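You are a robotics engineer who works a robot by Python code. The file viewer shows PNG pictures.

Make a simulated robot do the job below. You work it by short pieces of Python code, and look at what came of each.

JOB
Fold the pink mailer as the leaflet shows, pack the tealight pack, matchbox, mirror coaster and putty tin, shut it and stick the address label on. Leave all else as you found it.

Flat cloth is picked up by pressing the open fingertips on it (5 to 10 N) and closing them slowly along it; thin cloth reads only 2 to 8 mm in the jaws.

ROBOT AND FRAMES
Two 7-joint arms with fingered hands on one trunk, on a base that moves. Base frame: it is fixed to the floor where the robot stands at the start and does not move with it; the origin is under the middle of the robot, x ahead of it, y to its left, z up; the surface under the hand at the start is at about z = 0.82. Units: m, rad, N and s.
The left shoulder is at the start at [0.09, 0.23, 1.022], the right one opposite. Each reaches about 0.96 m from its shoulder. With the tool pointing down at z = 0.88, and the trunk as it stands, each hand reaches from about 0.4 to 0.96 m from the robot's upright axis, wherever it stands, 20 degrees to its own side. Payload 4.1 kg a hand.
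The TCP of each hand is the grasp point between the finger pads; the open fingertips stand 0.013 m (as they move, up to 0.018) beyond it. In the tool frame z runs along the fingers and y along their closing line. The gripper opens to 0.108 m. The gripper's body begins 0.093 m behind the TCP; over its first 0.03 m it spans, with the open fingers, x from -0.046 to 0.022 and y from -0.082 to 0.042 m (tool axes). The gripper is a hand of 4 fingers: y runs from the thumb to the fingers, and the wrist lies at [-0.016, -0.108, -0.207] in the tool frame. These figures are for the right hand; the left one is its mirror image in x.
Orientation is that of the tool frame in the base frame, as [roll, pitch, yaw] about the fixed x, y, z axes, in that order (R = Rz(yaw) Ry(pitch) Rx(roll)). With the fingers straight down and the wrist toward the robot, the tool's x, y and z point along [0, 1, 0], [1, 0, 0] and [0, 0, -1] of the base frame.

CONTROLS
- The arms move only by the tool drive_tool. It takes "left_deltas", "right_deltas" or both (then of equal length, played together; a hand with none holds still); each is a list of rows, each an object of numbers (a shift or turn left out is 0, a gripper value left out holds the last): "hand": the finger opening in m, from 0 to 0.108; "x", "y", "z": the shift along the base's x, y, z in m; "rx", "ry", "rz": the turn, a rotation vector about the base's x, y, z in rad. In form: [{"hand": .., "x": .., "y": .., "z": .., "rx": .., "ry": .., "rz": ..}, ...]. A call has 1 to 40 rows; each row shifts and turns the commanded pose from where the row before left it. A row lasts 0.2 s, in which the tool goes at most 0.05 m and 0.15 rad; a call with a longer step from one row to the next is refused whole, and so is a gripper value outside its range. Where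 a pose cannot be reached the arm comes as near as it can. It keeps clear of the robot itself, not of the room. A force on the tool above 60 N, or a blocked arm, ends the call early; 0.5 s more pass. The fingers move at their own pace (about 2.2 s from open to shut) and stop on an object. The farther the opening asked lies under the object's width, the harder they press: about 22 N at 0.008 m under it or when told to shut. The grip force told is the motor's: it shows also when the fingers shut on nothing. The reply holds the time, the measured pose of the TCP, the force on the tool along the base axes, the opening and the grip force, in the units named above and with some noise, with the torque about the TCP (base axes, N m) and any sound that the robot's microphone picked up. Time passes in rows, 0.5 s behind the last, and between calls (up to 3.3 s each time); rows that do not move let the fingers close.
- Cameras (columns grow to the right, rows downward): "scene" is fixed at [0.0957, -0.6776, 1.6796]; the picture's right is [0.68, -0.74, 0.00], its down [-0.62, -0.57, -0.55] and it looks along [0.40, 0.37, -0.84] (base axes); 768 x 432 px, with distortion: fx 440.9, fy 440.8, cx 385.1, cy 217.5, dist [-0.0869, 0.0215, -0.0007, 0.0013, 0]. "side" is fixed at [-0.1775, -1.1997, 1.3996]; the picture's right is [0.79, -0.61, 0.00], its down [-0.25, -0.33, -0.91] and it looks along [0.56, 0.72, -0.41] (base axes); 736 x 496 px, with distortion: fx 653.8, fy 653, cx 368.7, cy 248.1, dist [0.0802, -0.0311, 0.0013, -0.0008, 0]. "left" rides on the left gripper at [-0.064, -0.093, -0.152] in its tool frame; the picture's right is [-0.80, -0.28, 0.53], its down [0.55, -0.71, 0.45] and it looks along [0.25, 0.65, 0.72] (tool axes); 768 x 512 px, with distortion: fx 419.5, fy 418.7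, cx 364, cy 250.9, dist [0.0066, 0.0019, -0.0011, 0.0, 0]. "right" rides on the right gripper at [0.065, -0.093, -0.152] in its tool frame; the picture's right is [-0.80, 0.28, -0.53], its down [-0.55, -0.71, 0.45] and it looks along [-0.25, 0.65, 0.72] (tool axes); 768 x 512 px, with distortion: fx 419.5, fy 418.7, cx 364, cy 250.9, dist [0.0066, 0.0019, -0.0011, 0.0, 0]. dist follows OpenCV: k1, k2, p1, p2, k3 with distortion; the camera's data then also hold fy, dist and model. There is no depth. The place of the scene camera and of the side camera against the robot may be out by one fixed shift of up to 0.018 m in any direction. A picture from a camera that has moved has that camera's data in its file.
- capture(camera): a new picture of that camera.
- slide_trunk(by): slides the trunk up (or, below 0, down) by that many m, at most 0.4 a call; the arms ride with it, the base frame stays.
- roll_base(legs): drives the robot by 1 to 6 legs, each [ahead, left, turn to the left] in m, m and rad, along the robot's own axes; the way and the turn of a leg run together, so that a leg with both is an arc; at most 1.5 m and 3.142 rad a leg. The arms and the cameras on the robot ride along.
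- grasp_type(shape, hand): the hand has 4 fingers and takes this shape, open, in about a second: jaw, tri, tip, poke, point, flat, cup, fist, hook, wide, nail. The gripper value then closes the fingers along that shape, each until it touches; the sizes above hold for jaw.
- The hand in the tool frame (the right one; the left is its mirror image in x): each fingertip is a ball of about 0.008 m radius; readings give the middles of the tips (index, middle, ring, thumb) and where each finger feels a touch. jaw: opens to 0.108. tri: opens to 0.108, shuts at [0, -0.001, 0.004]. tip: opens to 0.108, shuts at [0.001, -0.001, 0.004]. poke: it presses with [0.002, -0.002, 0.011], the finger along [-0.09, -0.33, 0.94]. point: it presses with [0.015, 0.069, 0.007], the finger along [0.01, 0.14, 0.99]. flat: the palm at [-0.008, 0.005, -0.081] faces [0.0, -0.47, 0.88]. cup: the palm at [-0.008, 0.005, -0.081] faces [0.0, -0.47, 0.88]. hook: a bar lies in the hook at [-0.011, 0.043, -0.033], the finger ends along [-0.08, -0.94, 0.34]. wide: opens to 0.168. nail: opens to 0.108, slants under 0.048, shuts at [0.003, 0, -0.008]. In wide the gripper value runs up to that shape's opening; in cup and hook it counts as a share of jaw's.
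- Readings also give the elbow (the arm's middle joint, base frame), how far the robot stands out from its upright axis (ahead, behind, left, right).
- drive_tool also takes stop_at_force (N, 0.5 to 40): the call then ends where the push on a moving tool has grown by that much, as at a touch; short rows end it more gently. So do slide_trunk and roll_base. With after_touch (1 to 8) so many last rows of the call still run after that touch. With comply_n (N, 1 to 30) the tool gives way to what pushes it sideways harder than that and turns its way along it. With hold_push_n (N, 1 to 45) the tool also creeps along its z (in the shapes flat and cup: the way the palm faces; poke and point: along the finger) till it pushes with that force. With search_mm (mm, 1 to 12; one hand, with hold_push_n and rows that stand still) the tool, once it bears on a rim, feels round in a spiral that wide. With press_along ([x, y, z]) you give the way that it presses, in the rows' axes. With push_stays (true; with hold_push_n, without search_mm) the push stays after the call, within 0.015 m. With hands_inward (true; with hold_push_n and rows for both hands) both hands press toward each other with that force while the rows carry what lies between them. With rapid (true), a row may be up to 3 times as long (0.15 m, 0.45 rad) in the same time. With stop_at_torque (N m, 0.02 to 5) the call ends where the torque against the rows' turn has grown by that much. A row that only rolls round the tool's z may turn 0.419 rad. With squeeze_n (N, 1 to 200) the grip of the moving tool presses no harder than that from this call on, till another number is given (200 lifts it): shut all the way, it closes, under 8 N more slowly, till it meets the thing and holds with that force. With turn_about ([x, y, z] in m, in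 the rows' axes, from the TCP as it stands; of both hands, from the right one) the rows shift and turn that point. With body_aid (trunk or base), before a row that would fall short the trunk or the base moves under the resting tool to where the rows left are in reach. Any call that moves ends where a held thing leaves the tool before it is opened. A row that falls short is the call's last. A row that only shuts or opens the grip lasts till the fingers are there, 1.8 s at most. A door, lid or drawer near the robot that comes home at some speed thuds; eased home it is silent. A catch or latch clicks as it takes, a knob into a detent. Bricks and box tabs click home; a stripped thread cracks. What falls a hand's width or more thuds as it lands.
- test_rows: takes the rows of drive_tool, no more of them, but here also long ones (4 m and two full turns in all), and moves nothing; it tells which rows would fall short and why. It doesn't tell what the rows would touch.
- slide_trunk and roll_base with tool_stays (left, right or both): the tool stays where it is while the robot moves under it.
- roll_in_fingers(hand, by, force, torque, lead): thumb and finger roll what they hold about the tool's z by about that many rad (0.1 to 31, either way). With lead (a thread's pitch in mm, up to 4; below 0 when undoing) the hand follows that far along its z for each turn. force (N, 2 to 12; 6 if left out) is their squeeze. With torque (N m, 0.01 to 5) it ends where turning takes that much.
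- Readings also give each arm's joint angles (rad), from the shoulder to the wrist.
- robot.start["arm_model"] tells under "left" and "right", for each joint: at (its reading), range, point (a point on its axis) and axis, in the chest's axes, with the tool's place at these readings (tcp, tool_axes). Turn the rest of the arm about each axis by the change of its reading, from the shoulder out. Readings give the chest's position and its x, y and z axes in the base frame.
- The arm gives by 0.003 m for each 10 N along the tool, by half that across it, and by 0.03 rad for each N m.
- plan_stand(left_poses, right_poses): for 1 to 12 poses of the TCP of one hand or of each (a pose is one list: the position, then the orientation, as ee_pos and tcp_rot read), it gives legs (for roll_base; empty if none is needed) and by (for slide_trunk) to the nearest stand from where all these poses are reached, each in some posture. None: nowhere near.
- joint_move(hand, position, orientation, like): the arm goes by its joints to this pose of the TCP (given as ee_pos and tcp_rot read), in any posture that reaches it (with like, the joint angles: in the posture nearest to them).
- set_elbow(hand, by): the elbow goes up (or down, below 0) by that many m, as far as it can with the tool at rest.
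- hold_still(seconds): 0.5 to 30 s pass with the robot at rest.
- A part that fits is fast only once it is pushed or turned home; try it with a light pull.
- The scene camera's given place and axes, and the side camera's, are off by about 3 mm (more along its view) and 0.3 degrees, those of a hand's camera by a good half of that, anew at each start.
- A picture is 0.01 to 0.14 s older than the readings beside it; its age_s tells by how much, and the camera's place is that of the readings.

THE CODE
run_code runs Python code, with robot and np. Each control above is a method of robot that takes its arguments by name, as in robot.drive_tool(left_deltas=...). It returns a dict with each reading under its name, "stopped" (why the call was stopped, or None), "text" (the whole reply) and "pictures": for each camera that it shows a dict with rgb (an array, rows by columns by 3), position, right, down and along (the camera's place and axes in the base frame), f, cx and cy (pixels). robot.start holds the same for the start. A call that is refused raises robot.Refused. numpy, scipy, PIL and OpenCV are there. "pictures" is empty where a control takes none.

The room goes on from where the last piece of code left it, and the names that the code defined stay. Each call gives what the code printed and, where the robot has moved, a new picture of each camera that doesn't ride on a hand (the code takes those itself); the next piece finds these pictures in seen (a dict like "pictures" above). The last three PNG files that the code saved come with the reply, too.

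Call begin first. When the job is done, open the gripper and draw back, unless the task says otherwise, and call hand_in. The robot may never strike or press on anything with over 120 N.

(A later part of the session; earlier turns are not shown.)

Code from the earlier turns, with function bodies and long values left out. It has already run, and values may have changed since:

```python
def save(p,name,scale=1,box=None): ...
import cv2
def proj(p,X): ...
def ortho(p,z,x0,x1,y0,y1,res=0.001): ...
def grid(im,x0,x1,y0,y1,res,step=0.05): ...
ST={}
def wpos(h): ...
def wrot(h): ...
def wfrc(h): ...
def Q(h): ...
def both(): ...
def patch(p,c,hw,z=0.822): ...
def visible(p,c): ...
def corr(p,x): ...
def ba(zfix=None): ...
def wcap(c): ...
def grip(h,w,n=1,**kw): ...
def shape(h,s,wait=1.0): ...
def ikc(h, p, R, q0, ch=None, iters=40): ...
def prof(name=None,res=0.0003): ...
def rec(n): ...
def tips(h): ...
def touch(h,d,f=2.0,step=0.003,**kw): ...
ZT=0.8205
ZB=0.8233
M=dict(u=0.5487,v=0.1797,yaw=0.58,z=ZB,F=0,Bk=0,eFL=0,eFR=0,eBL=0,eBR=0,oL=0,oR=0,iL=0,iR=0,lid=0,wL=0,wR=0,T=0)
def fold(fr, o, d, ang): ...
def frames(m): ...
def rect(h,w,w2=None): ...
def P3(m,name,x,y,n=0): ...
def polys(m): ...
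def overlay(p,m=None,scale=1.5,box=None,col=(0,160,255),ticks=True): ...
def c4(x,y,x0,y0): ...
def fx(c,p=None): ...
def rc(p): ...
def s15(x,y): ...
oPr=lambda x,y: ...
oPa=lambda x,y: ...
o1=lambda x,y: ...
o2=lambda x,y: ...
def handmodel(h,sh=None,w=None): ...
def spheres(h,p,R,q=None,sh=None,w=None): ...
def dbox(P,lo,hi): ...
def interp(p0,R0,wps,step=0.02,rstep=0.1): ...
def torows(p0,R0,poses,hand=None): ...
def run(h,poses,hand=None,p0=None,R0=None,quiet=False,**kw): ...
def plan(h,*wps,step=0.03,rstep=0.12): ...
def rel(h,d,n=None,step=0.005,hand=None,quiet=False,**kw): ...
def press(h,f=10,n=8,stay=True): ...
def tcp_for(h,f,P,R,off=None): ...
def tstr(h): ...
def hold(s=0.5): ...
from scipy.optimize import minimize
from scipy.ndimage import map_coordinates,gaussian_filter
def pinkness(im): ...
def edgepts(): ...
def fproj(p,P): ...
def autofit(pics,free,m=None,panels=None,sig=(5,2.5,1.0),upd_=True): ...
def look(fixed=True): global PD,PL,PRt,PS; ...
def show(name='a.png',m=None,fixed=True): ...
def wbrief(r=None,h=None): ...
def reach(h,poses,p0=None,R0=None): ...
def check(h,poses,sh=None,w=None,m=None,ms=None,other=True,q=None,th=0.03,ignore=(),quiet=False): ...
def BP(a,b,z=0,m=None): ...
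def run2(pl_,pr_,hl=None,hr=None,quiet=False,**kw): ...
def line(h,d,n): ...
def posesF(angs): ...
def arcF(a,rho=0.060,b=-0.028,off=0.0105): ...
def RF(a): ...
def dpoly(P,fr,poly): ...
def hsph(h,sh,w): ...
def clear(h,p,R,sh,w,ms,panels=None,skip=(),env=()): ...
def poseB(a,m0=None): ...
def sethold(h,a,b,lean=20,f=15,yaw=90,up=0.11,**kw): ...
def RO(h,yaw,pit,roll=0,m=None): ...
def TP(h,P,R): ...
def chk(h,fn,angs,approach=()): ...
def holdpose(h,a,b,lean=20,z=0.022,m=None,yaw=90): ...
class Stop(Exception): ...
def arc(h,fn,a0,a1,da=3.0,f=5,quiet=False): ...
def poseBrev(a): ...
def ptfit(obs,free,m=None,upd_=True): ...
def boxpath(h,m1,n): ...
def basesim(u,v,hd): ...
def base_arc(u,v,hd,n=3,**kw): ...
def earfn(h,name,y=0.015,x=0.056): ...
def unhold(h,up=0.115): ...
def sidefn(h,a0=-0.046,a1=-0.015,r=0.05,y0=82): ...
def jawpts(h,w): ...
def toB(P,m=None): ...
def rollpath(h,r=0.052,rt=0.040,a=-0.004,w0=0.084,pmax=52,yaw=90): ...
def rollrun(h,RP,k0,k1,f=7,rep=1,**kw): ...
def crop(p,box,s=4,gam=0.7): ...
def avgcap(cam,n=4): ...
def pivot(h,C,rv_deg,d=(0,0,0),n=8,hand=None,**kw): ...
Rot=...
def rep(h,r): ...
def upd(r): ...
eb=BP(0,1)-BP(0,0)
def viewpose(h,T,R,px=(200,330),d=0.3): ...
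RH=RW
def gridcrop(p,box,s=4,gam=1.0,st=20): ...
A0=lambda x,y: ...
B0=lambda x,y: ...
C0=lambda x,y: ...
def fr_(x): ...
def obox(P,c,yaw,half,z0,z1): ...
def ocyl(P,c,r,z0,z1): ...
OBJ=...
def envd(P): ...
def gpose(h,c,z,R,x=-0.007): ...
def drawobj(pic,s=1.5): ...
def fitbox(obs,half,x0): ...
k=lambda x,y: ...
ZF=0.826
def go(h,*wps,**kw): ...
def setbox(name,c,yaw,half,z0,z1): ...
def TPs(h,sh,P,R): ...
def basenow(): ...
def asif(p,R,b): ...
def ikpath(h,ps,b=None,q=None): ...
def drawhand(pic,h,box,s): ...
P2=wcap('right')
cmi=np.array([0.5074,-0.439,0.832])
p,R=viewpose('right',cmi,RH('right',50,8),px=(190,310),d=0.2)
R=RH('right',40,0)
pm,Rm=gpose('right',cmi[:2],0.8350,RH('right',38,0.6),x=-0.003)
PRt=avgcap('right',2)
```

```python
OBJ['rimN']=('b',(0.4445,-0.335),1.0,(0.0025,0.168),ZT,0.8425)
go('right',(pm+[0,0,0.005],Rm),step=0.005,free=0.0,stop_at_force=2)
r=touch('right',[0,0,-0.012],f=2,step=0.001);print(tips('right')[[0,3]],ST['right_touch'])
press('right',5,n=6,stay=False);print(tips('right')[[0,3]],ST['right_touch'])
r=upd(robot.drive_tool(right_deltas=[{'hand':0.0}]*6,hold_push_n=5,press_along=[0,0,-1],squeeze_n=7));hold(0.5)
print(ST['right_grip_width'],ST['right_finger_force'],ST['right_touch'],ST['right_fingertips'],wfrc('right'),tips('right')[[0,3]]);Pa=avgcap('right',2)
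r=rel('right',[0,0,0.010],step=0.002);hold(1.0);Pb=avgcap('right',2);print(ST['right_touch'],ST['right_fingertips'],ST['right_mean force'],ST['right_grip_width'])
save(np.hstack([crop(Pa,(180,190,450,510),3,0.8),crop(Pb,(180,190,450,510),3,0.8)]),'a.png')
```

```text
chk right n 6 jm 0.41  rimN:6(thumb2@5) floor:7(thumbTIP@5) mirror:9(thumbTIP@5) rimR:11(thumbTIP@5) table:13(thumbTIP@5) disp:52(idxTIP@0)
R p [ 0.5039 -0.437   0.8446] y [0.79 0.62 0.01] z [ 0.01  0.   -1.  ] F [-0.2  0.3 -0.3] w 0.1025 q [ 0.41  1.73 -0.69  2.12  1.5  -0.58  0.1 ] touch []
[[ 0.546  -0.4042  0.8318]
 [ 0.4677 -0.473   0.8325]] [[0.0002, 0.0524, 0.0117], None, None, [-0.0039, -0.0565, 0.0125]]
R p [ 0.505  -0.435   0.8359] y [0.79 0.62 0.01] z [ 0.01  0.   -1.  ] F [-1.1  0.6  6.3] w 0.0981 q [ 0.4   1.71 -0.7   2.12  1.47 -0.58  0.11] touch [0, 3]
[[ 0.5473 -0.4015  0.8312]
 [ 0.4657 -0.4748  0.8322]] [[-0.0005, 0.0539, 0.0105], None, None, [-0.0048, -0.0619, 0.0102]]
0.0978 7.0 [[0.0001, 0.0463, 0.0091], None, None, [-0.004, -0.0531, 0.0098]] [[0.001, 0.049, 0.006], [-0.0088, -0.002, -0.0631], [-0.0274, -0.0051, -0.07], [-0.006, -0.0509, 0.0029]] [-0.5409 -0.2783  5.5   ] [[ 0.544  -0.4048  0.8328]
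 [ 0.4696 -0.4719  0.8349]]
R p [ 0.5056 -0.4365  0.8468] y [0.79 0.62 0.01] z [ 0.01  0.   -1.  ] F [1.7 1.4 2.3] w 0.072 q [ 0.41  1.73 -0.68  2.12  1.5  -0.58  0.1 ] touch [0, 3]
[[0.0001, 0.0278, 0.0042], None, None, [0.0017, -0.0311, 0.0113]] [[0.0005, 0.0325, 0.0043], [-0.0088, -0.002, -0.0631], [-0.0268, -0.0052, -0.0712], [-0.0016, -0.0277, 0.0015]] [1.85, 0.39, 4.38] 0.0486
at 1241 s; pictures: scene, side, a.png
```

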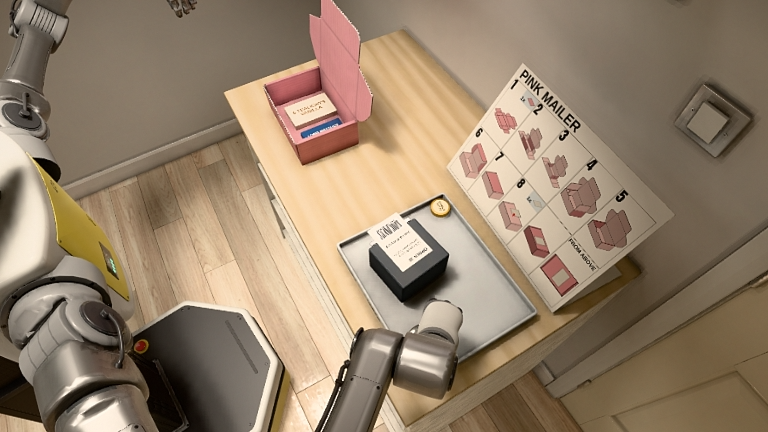

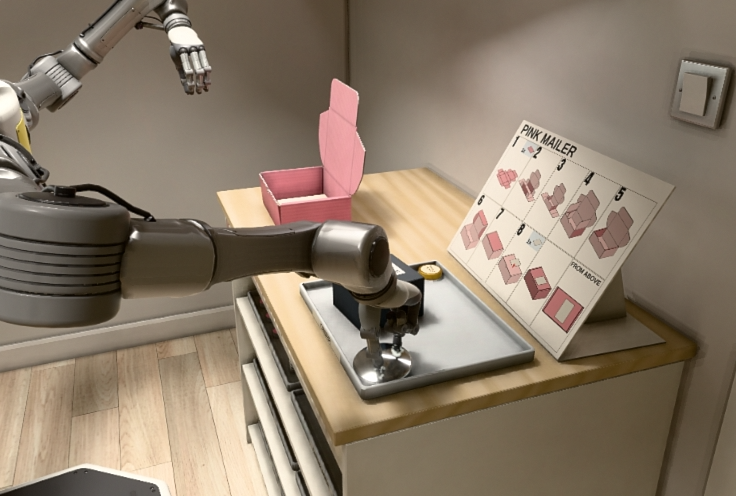

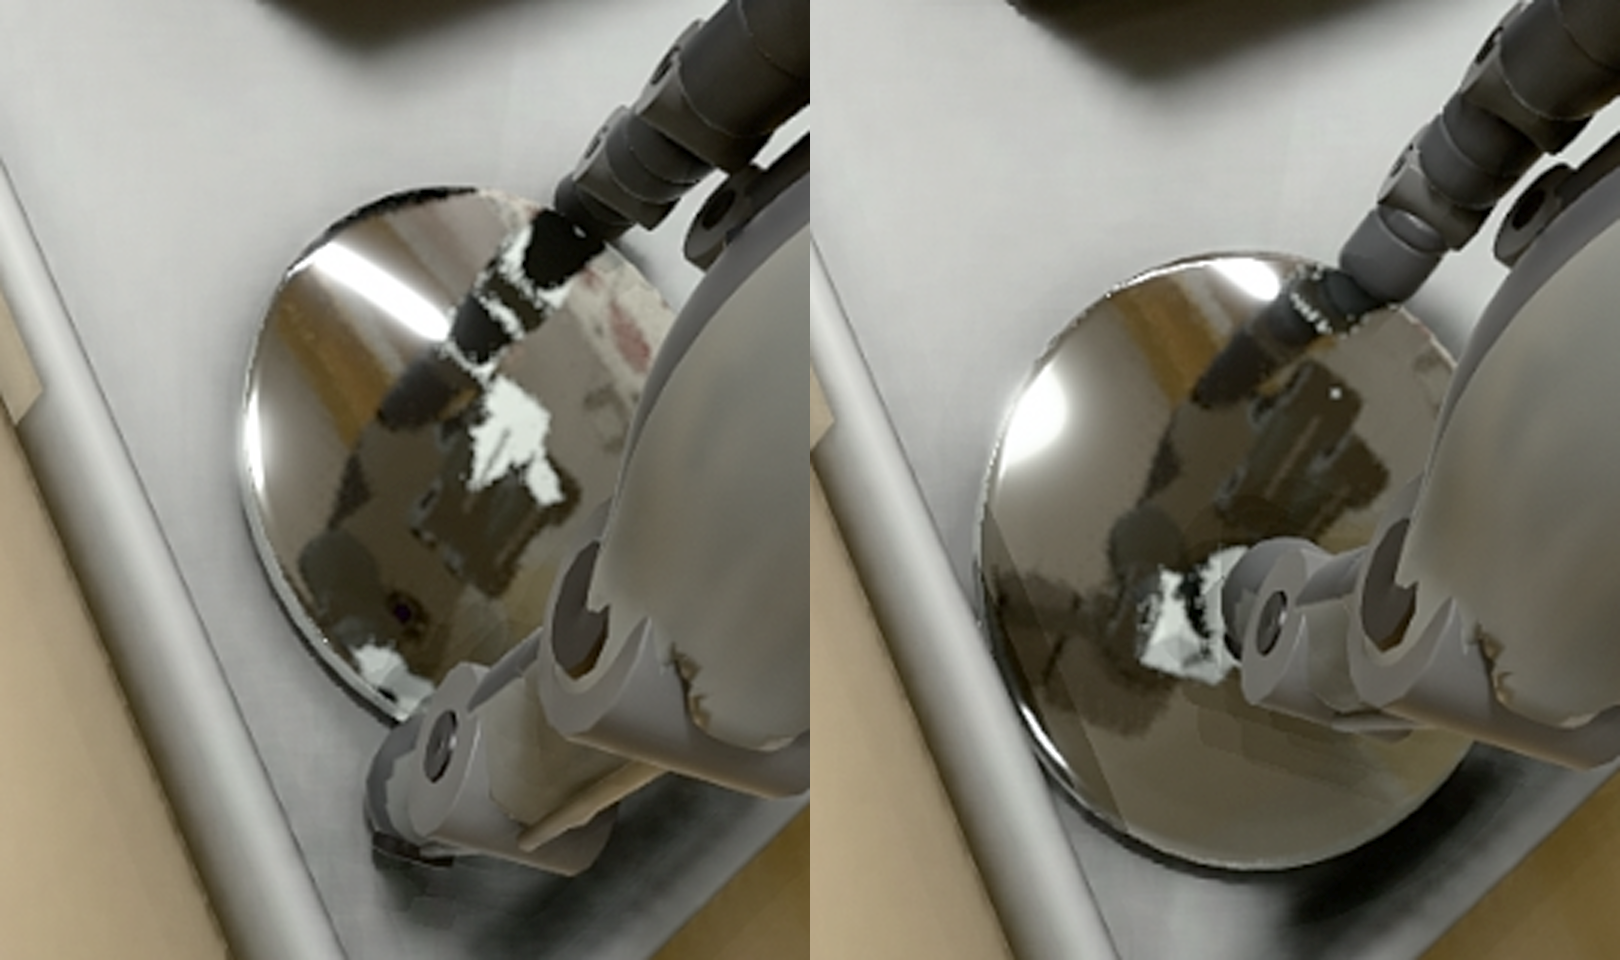

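```python
hold(0.5);print(ST['right_grip_width'],ST['right_touch'],tips('right')[[0,3]],wfrc('right'))
ex=wrot('right').apply([1,0,0]);ey=wrot('right').apply([0,1,0])
r=upd(robot.drive_tool(right_deltas=[{}],squeeze_n=3))
sgn=1 if (Rot.from_rotvec(ex*0.1).apply(ey))[2]<ey[2] else -1
r=pivot('right',tips('right')[3],ex*sgn*7,d=ey*0.002+[0,0,0.0005],n=7,stop_at_force=5);hold(0.5);print(r['stopped'],ST['right_grip_width'],ST['right_touch'],tips('right')[[0,3]],wfrc('right'))
Pa=avgcap('right',2);PD=wcap('side');save(np.hstack([crop(Pa,(180,190,450,510),3,0.8),crop(PD,(340,300,436,396),10,0.8)]),'a.png')
```

```text
0.0409 None [[ 0.5251 -0.4171  0.8453]
 [ 0.486  -0.4506  0.8462]] [ 0.3393 -0.7314  0.9   ]
stopped in row 7 (right hand): the force on the tool changed by as much as was asked; the commanded pose now lies on the row's line, as far along as the tool got 0.0001 [[0.0033, 0.0044, 0.0087], None, None, None] [[ 0.5066 -0.431   0.8422]
 [ 0.4974 -0.4386  0.8447]] [0.038  0.5372 2.5   ]
at 1245 s; pictures: scene, side, a.png
```

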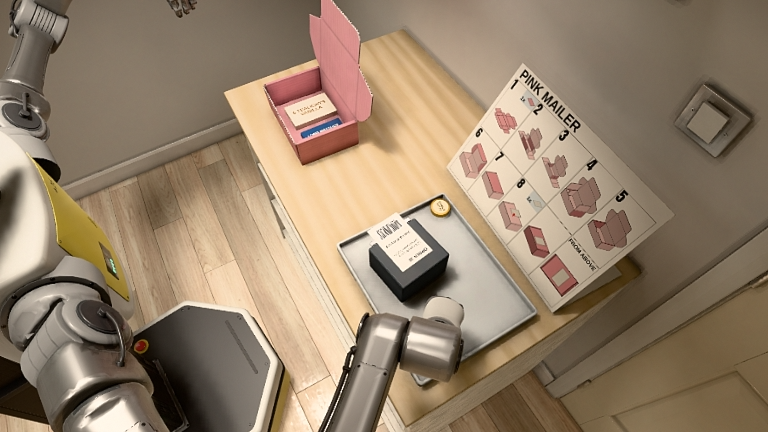

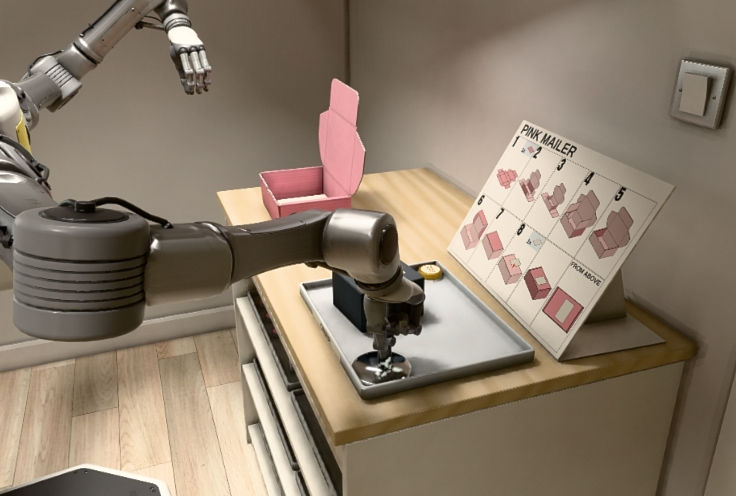

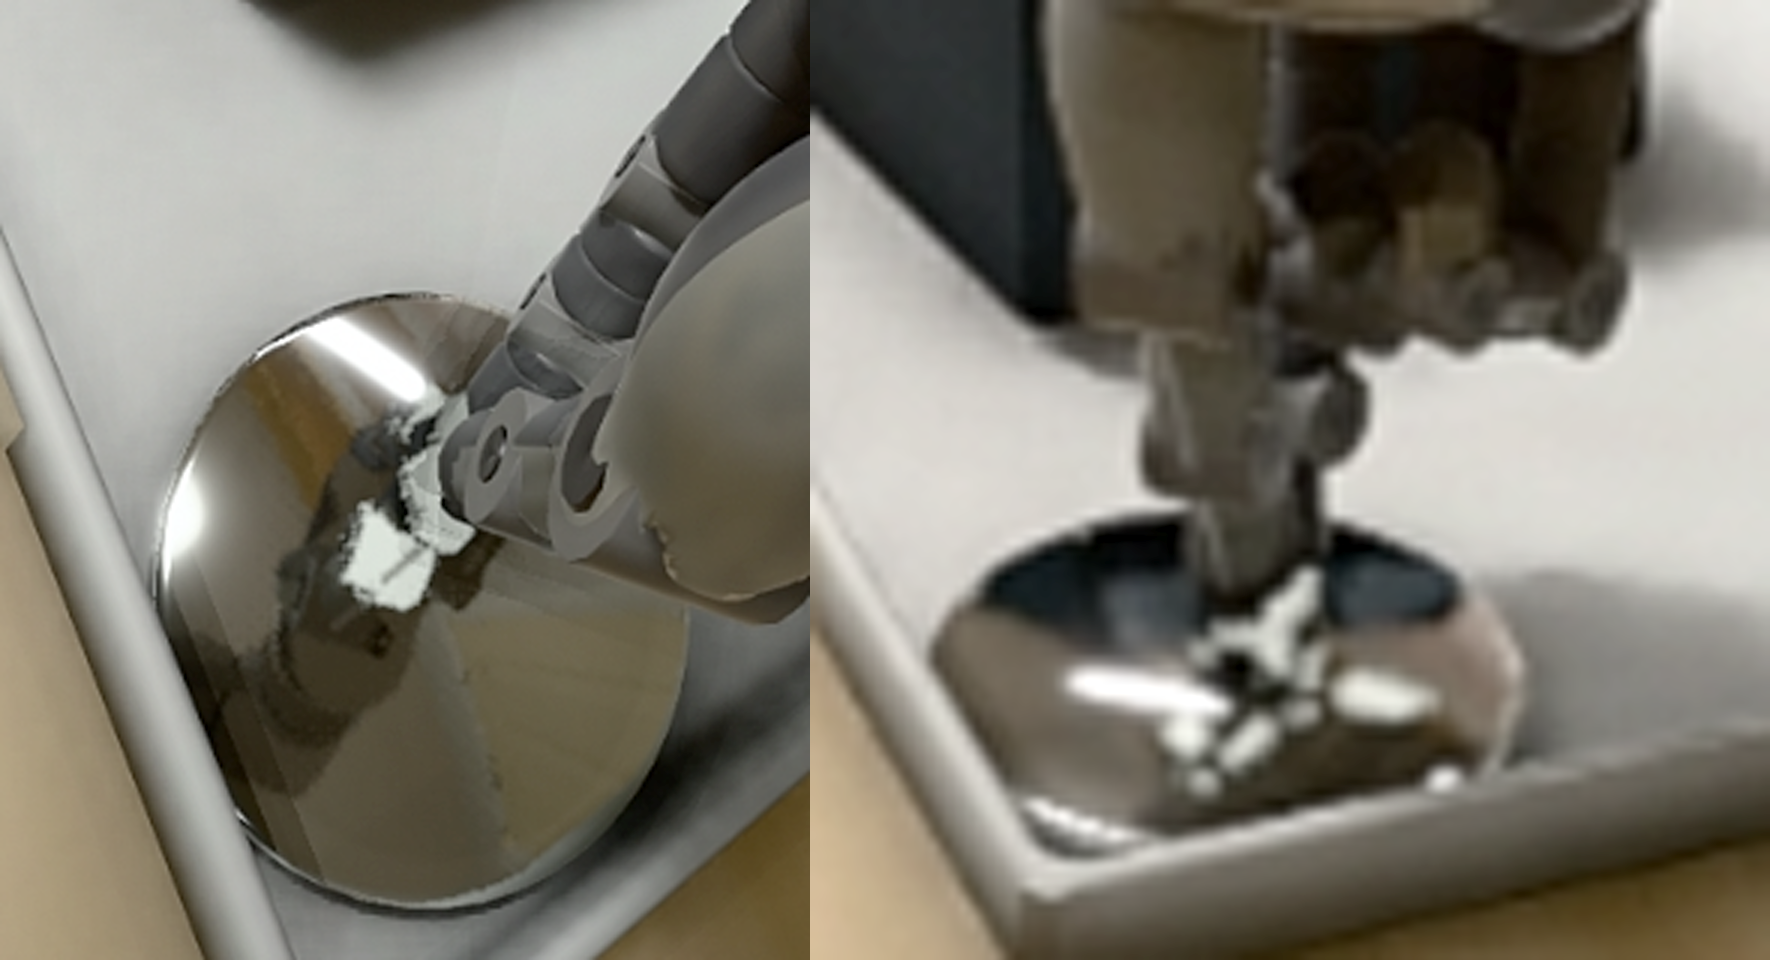

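```python
rel('right',[0,0,0.03],step=0.01,quiet=True);go('right',(np.array([0.56,-0.44,0.95]),RH('right',35,0)))
shape('right','point',0.5);grip('right',0.0,squeeze_n=200) if 0 else None
PRt=avgcap('right',2)
def fitdisc(pic,c0,r,z,dark=True):
    g=gaussian_filter(pic['rgb'].astype(float).mean(2),0.8);t=np.linspace(0,2*np.pi,90,endpoint=False);e=np.stack([np.cos(t),np.sin(t),0*t],1)
    def f(x):
        C=np.array([x[0],x[1],z]);a=proj(pic,C+e*(r-0.0012));b=proj(pic,C+e*(r+0.0012))
        return -np.minimum(np.abs(map_coordinates(g,a.T[::-1],order=1)-map_coordinates(g,b.T[::-1],order=1)),60).mean()
    G=[(f((c0[0]+du,c0[1]+dv)),c0[0]+du,c0[1]+dv) for du in np.arange(-.03,.031,.0015) for dv in np.arange(-.03,.031,.0015)];b=min(G)
    s=minimize(f,b[1:],method='Nelder-Mead',options=dict(initial_simplex=np.array(b[1:])+[[0,0],[.001,0],[0,.001]],xatol=1e-4,fatol=0.01));return s.x,-s.fun
c,sc_=fitdisc(PRt,(0.493,-0.447),0.044,0.832);print(c,sc_);OBJ['mirror']=('c',tuple(c),0.044,ZF,0.8325);save(drawobj(PRt),'a.png');print(ST['right_fingertips'])
```

```text
chk right n 4 jm 0.46  
R p [ 0.5604 -0.4412  0.9481] y [ 0.82  0.57 -0.  ] z [-0. -0. -1.] F [0.  0.2 0.3] w 0.0001 q [ 0.65  1.66 -0.58  1.96  1.66 -0.92  0.06] touch []
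[ 0.4921 -0.4518] 31.280505530032432
[[0.0149, 0.0679, 0.0], [-0.0112, -0.0083, -0.0578], [-0.0272, -0.0099, -0.0679], [0.0103, 0.0344, -0.0283]]
at 1250 s; pictures: scene, side, a.png
```

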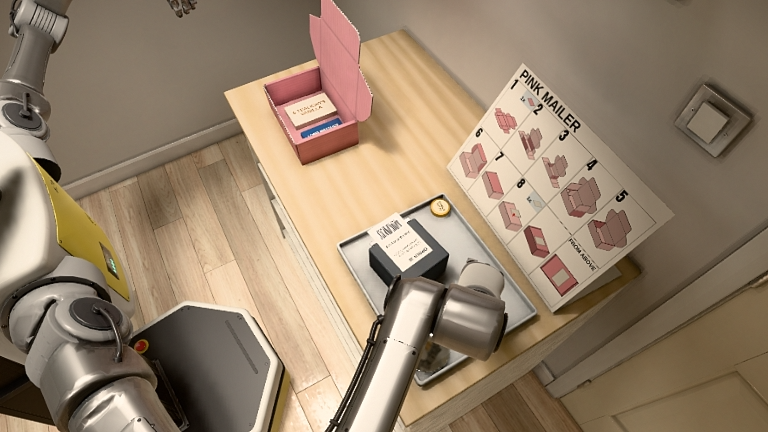

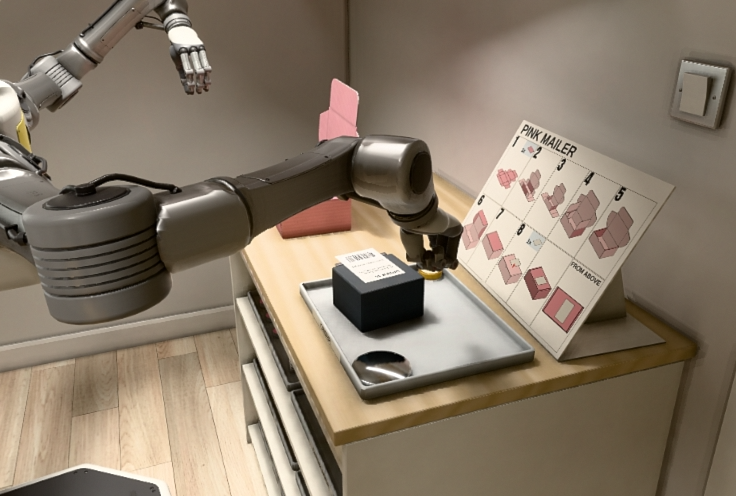

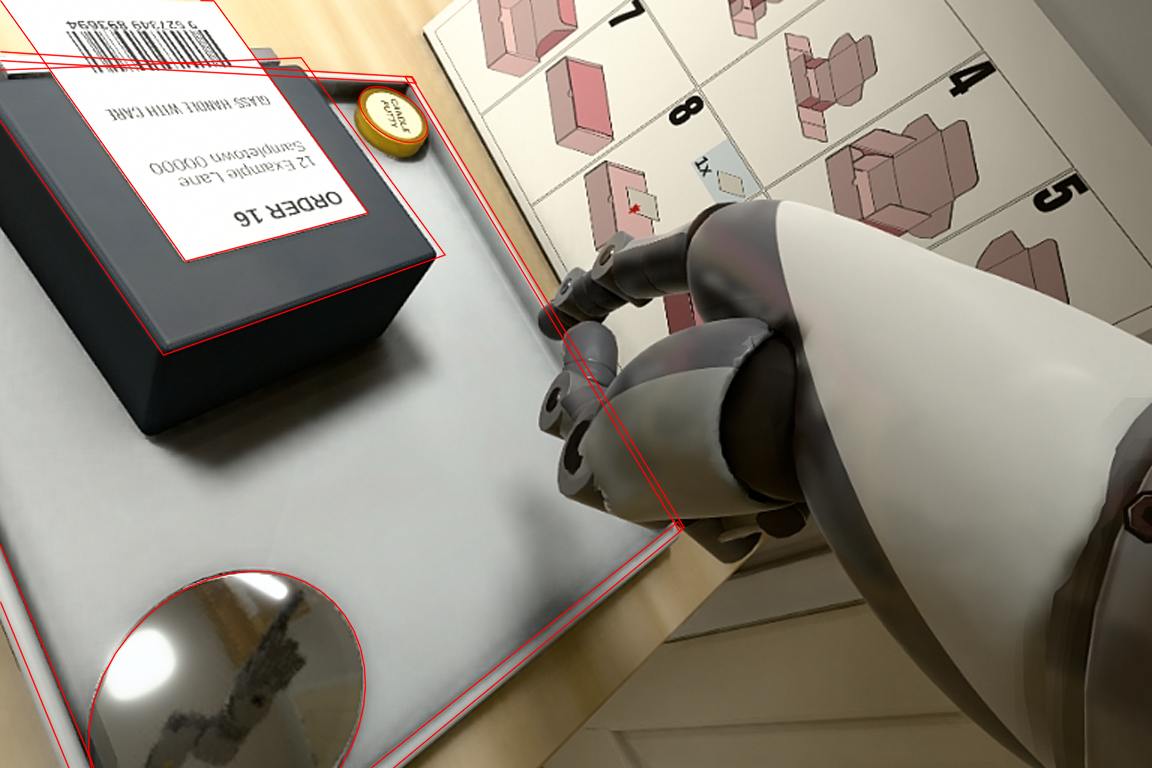

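```python
R=RH('right',75,17);c0=np.array([c[0]+0.008,c[1]+0.003,0.8325]);c1=np.array([0.612,-0.420,0.8325])
p0,_=TPs('right','point',c0+[0,0,0.012],R);p1,_=TPs('right','point',c1+[0,0,0.006],R)
check('right',plan('right',(p0+[0,0,0.06],R),(p0,R),(p1,R)))
go('right',(p0+[0,0,0.06],R),(p0,R),free=0.002)
r=touch('right',[0,0,-0.012],f=1.5,step=0.001);print(tips('right')[[0,3]],ST['right_touch'])
press('right',3,n=4,stay=False)
d=(c1-c0);ps=[(wpos('right')+d*t,R) for t in np.linspace(0,0.35,9)[1:]]
r=run('right',ps,hold_push_n=3,press_along=[0,0,-1]);hold(0.5);print(ST['right_mean force'],ST['right_touch'])
PRt=avgcap('right',2);save(drawobj(PRt),'a.png')
```

```text
chk right n 13 jm 0.35  rimR:-4(thumb2@11) mirror:2(idxTIP@9) floor:5(idxTIP@12) table:10(idxTIP@12) rimN:29(thumb2@8)
  chk right n 9 jm 0.35  mirror:4(idxTIP@8) rimR:5(thumb2@8) floor:11(idxTIP@8) table:16(idxTIP@8) rimN:29(thumb2@8)
R p [ 0.4987 -0.518   0.8238] y [0.25 0.92 0.3 ] z [ 0.08  0.29 -0.96] F [ 0.4  0.2 -0.9] w 0.1036 q [ 0.27  1.51 -0.35  1.46  2.47 -1.2  -1.42] touch []
[[ 0.5009 -0.4494  0.8384]
 [ 0.4946 -0.4902  0.8557]] [[0.0153, 0.0665, 0.0062], None, None, None]
R p [ 0.4984 -0.5158  0.8175] y [0.25 0.92 0.3 ] z [ 0.08  0.29 -0.95] F [-0.3 -1.6  2.4] w 0.0002 q [ 0.26  1.5  -0.35  1.45  2.46 -1.2  -1.43] touch [0]
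R p [ 0.5366 -0.5058  0.8186] y [0.24 0.93 0.29] z [ 0.07  0.28 -0.96] F [-1.3 -1.2  4.2] w 0.1038 q [ 0.42  1.4  -0.39  1.36  2.35 -1.26 -1.36] touch [3]
[-1.01, 0.18, 4.09] [None, None, None, [0.0059, 0.0057, -0.0257]]
at 1259 s; pictures: scene, side, a.png
```

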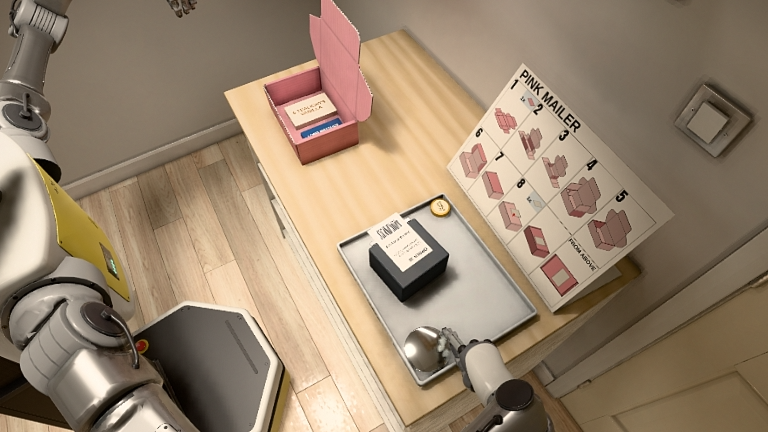

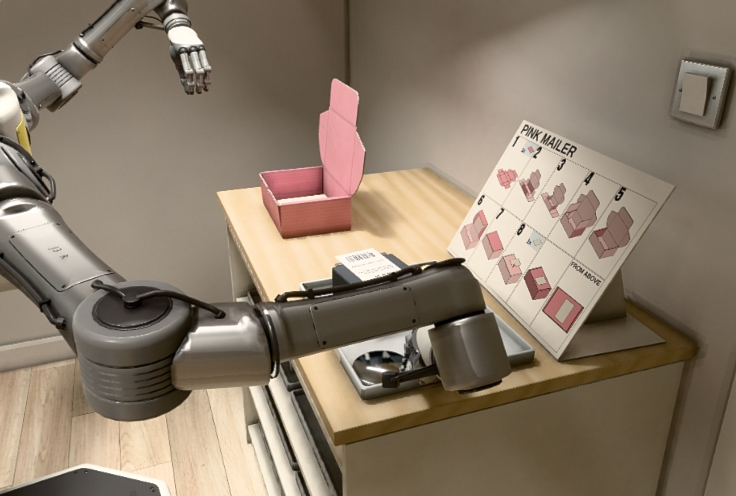

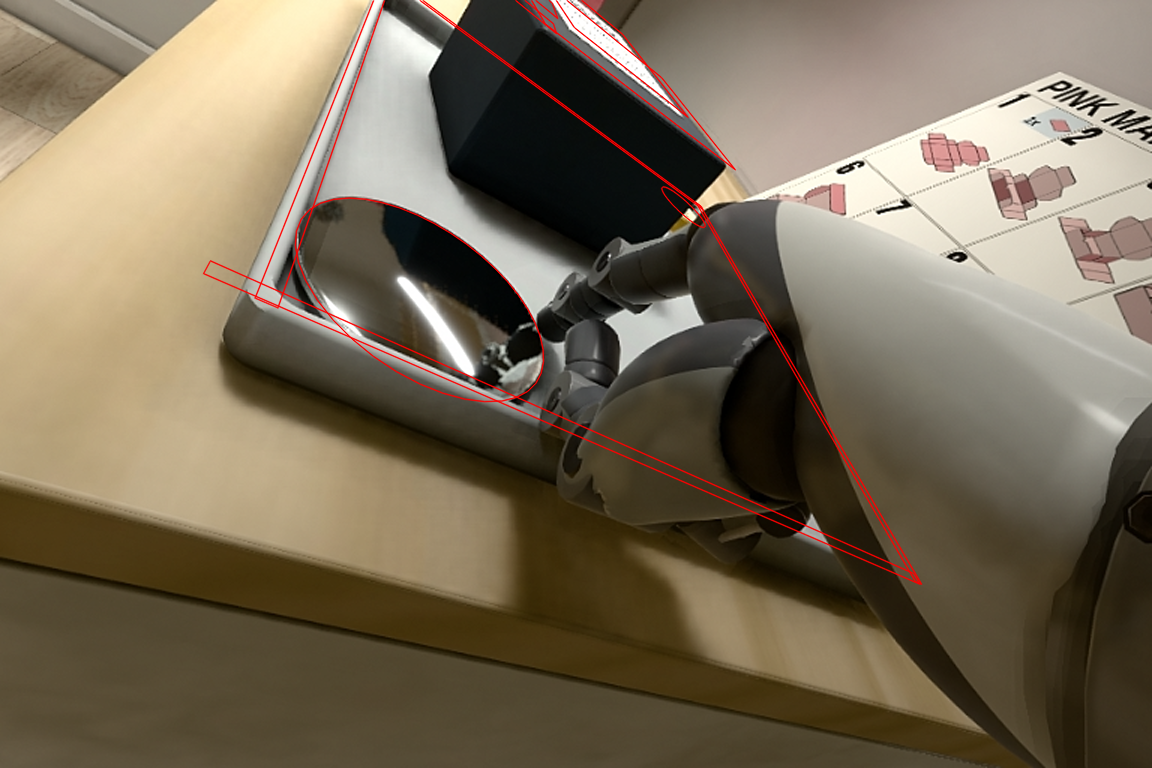

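```python
rel('right',[0,0,0.03],step=0.01,quiet=True)
R=RH('right',75,-7);g=np.array([0.4562,-0.4878,0.8352])
p0,_=TPs('right','point',g,R)
go('right',(wpos('right')+[0,0,0.03],None),(p0+[0,0,0.05],R),(p0+[0,0,0.02],R));hold(0.5)
PRt=avgcap('right',2);print(tips('right')[0])
im=drawobj(PRt,3);uv=(proj(PRt,np.array([g,g+[0,0,0.0073]]))+.5)*3
for x_,y_ in uv: cv2.circle(im,(int(x_),int(y_)),3,(0,255,0),-1)
save(im[400:1100,700:1600],'a.png')
save(grid(ortho(PRt,0.8425,0.43,0.51,-0.52,-0.44,0.0001),0.43,0.51,-0.52,-0.44,0.0001,0.01),'b.png')
```

```text
chk right n 6 jm 0.48  rimN:6(idxTIP@5) rimR:8(idxTIP@5) mirror:16(idxTIP@5) floor:21(idxTIP@5) table:27(idxTIP@5)
R p [ 0.4536 -0.5606  0.8646] y [ 0.26  0.96 -0.12] z [-0.03 -0.12 -0.99] F [-0.7  0.3 -0.3] w 0.0002 q [ 0.26  1.76 -0.41  1.73  2.22 -1.13 -1.17] touch []
[ 0.4575 -0.4923  0.8551]
at 1262 s; pictures: scene, side, a.png, b.png
```

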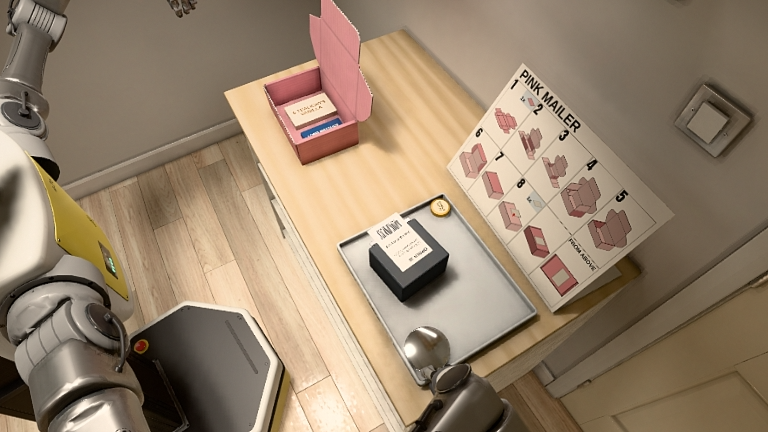

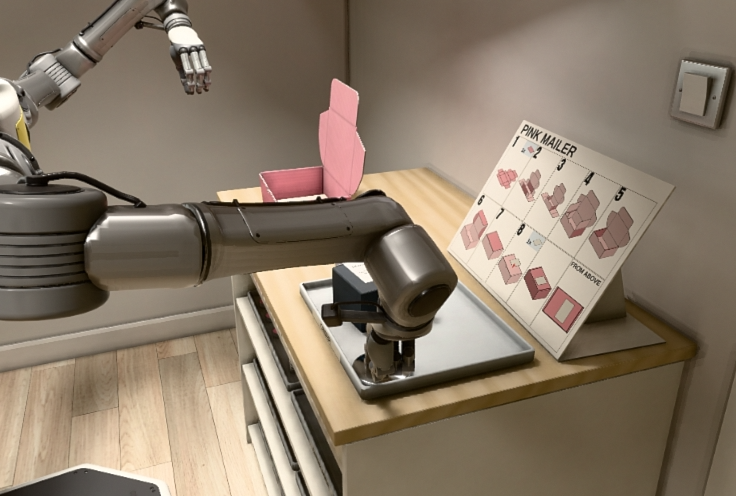

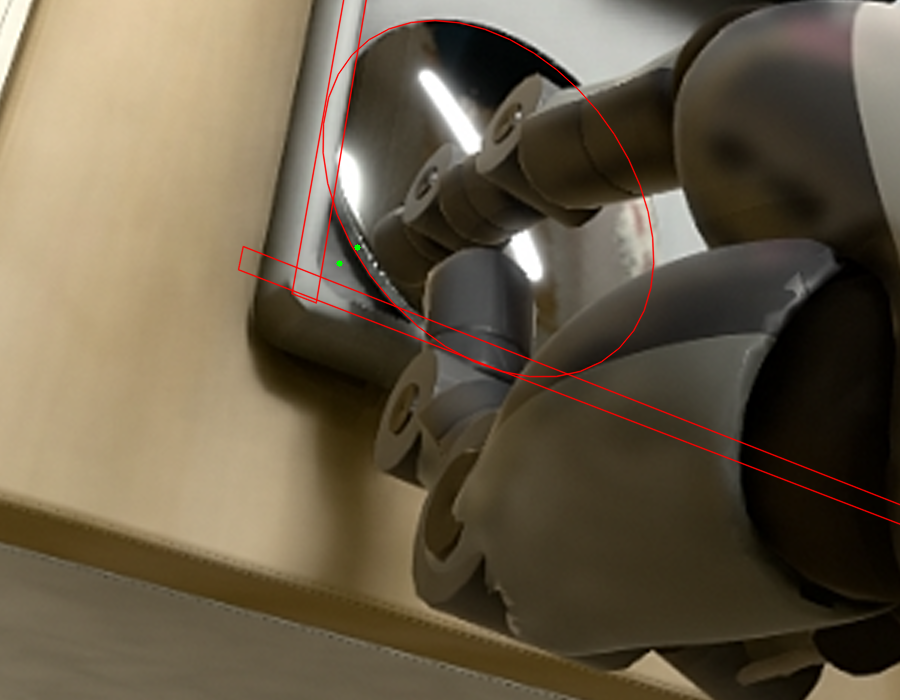

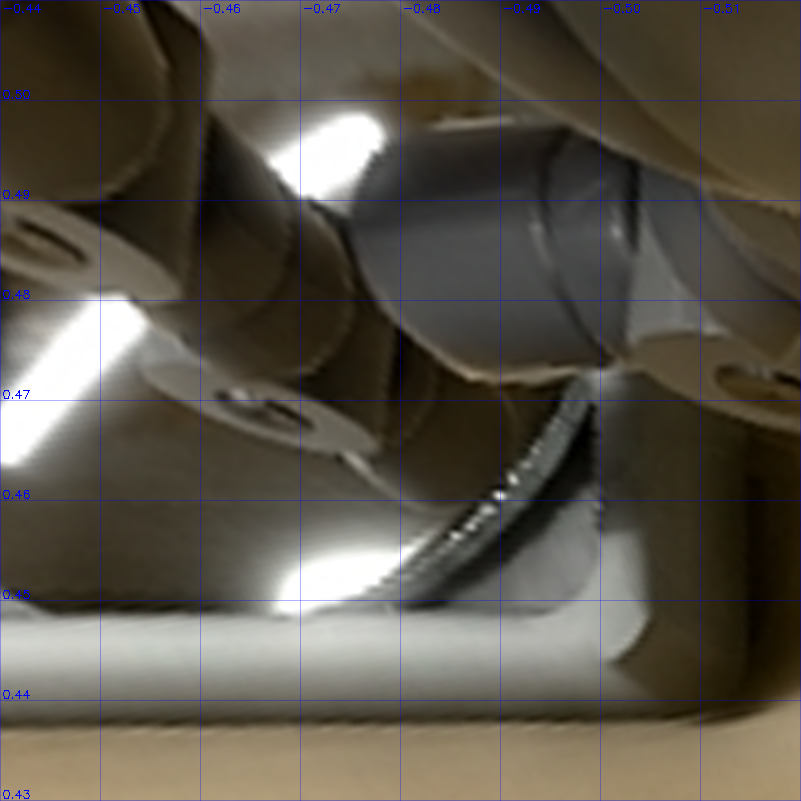

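```python
OBJ['rimR']=('b',(0.578,-0.5005),1.2,(0.14,0.0025),ZT,0.8425);OBJ['rimN']=('b',(0.4435,-0.335),1.0,(0.0025,0.168),ZT,0.8425)
rel('right',np.array([0.4568,-0.4908,0.850])-tips('right')[0],quiet=True)
r=touch('right',[0,0,-0.018],f=1.8,step=0.001);print(r['stopped'],tips('right')[0],ST['right_touch'])
t=tips('right')[0]
if t[2]<0.8375:
    if r['stopped']: rel('right',[0,0,0.001],quiet=True)
    r=rel('right',[0.034,0.031,0],step=0.004,stop_at_force=4)
    rel('right',[-0.003,-0.003,0.002],quiet=True);rel('right',[0,0,0.03],step=0.01,quiet=True)
    go('right',(np.array([0.57,-0.45,0.95]),RH('right',35,0)));hold(0.5);PRt=avgcap('right',2)
    c,sc_=fitdisc(PRt,(0.52,-0.425),0.044,0.832);print(c,sc_);OBJ['mirror']=('c',tuple(c),0.044,ZF,0.8325);save(drawobj(PRt),'a.png')
```

```text
stopped in row 15 (right hand): the force on the tool changed by as much as was asked; the commanded pose now lies on the row's line, as far along as the tool got [ 0.458  -0.4874  0.8393] None
at 1266 s; pictures: scene, side
```

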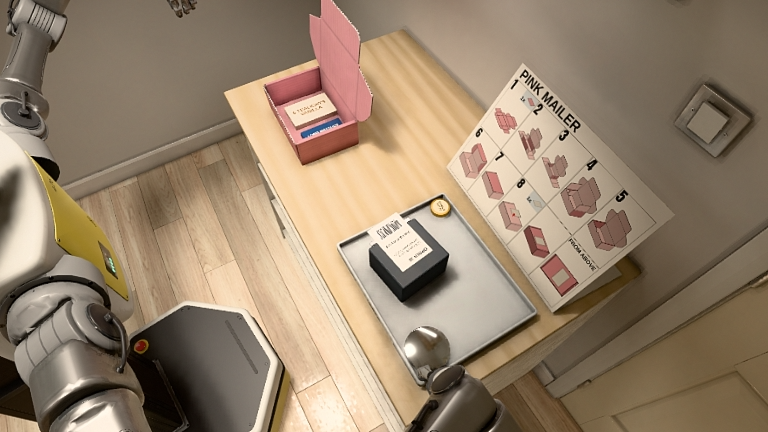

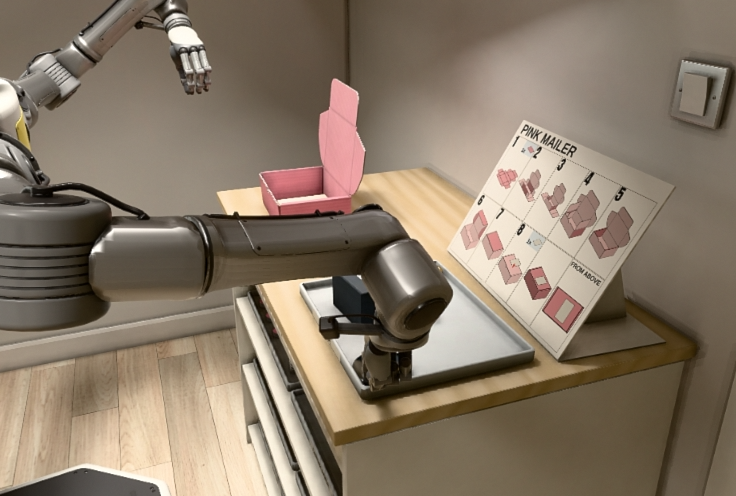

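```python
rel('right',[0,0,0.002],quiet=True);hold(0.5);print(tips('right')[0])
rel('right',np.array([0.4562,-0.4912,0.841])-tips('right')[0],quiet=True);hold(0.5);print(tips('right')[0],wfrc('right'))
r=touch('right',[0,0,-0.009],f=1.8,step=0.001);print(r['stopped'],tips('right')[0],ST['right_touch'])
t=tips('right')[0]
if t[2]<0.8365:
    if r['stopped']: rel('right',[0,0,0.0007],quiet=True)
    r=rel('right',[0.034,0.031,0],step=0.004,stop_at_force=4)
    rel('right',[-0.003,-0.003,0.002],quiet=True);rel('right',[0,0,0.03],step=0.01,quiet=True)
    go('right',(np.array([0.57,-0.45,0.95]),RH('right',35,0)));hold(0.5);PRt=avgcap('right',2)
    c,sc_=fitdisc(PRt,(0.52,-0.425),0.044,0.832);print(c,sc_);OBJ['mirror']=('c',tuple(c),0.044,ZF,0.8325);save(drawobj(PRt),'a.png')
```

```text
[ 0.4564 -0.4871  0.841 ]
[ 0.4577 -0.4907  0.8407] [ 0.2515 -0.1295 -1.    ]
None [ 0.4556 -0.491   0.833 ] [[0.0144, 0.0625, -0.0021], None, None, None]
R p [ 0.4867 -0.5292  0.8403] y [ 0.26  0.96 -0.12] z [-0.03 -0.11 -0.99] F [-0.1 -0.3  3.5] w 0.1037 q [ 0.38  1.6  -0.45  1.72  2.06 -1.17 -1.05] touch [0]
  chk right n 6 jm 0.62  
R p [ 0.5698 -0.4508  0.9496] y [0.82 0.57 0.01] z [ 0.  0. -1.] F [0.8 0.1 0.7] w 0.0 q [ 0.59  1.61 -0.5   1.91  1.66 -0.96  0.02] touch []
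[ 0.5177 -0.4196] 45.083661034327314
at 1279 s; pictures: scene, side, a.png
```

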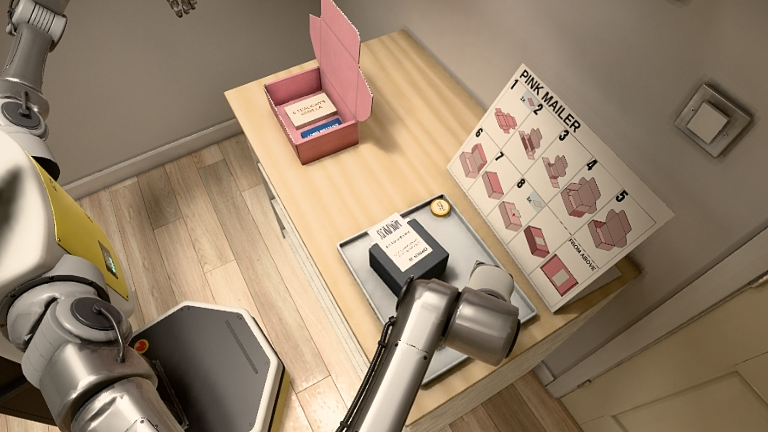

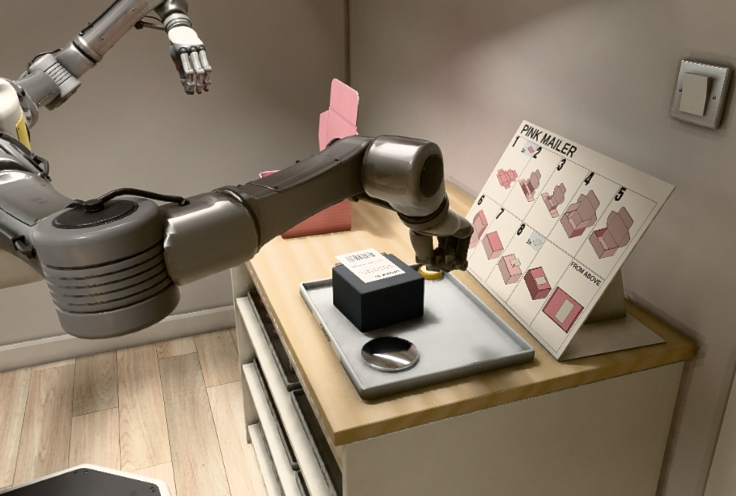

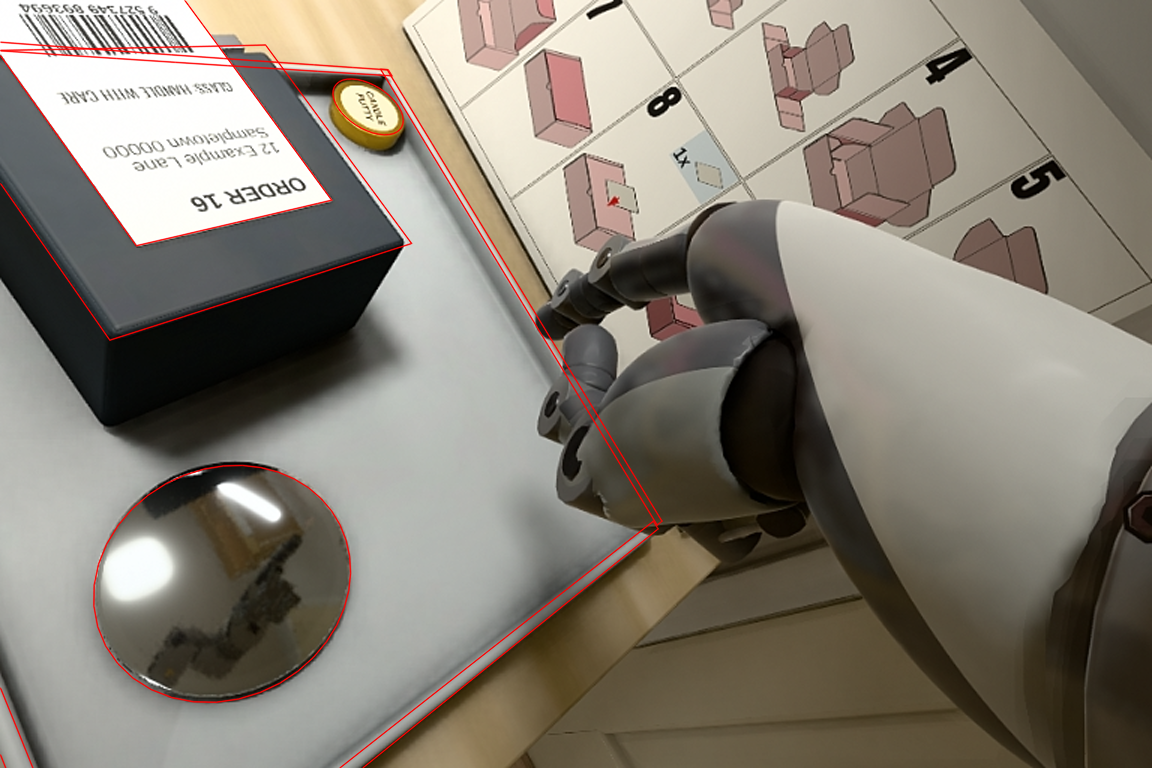

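```python
go('right',(np.array([0.62,-0.40,0.98]),RH('right',50,0)))
shape('right','tip',0);grip('right',0.042,n=2,squeeze_n=200);hold(0.6)
ct=np.array(OBJ['tin'][1]);dg=np.array([np.cos(np.radians(48)),np.sin(np.radians(48))]);R=RH('right',52,2)
I_=np.array(ST['right_fingertips'][0]);g=np.array([*(ct+dg*0.0245),0.8466]);pt=g-R.apply(I_)
go('right',(pt+[0,-0.01,0.10],R),(pt+[0,0,0.015],R));hold(0.8)
PRt=avgcap('right',3);print(tips('right')[[0,3]],g);check('right',plan('right',(pt,R),(pt+[-0.015,-0.022,0],R),step=0.005))
save(np.hstack([grid(ortho(PRt,0.8415,0.65,0.73,-0.23,-0.15,0.0001),0.65,0.73,-0.23,-0.15,0.0001,0.01),crop(PRt,(240,180,440,380),4,0.9)]),'b.png')
```

```text
chk right n 3 jm 0.69  
R p [ 0.6205 -0.3999  0.9808] y [ 0.64  0.77 -0.01] z [-0.01 -0.   -1.  ] F [-0.1  0.2  0.5] w 0.0 q [ 0.86  1.37 -0.53  1.68  1.72 -1.23 -0.26] touch []
  chk right n 10 jm 0.78  rimL:12(idxTIP@9) rimF:13(idxTIP@9) tin:13(idxTIP@9) floor:27(thumbTIP@9) disp:44(thumb1@9)
R p [ 0.6872 -0.196   0.8649] y [0.62 0.79 0.03] z [ 0.02  0.02 -1.  ] F [0.6 0.4 0. ] w 0.0403 q [ 0.97  0.92 -0.78  1.59  1.32 -1.07 -0.04] touch []
[[ 0.7048 -0.1741  0.8619]
 [ 0.6701 -0.2205  0.8604]] [ 0.7059 -0.1743  0.8466]
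  chk right n 10 jm 0.89  tin:-2(idxTIP@4) rimL:0(idxTIP@3) rimF:1(idxTIP@3) floor:12(thumbTIP@3) table:17(thumbTIP@3) disp:24(thumb0@9) leaflet:60(idxTIP@3)
at 1287 s; pictures: scene, side, b.png
```

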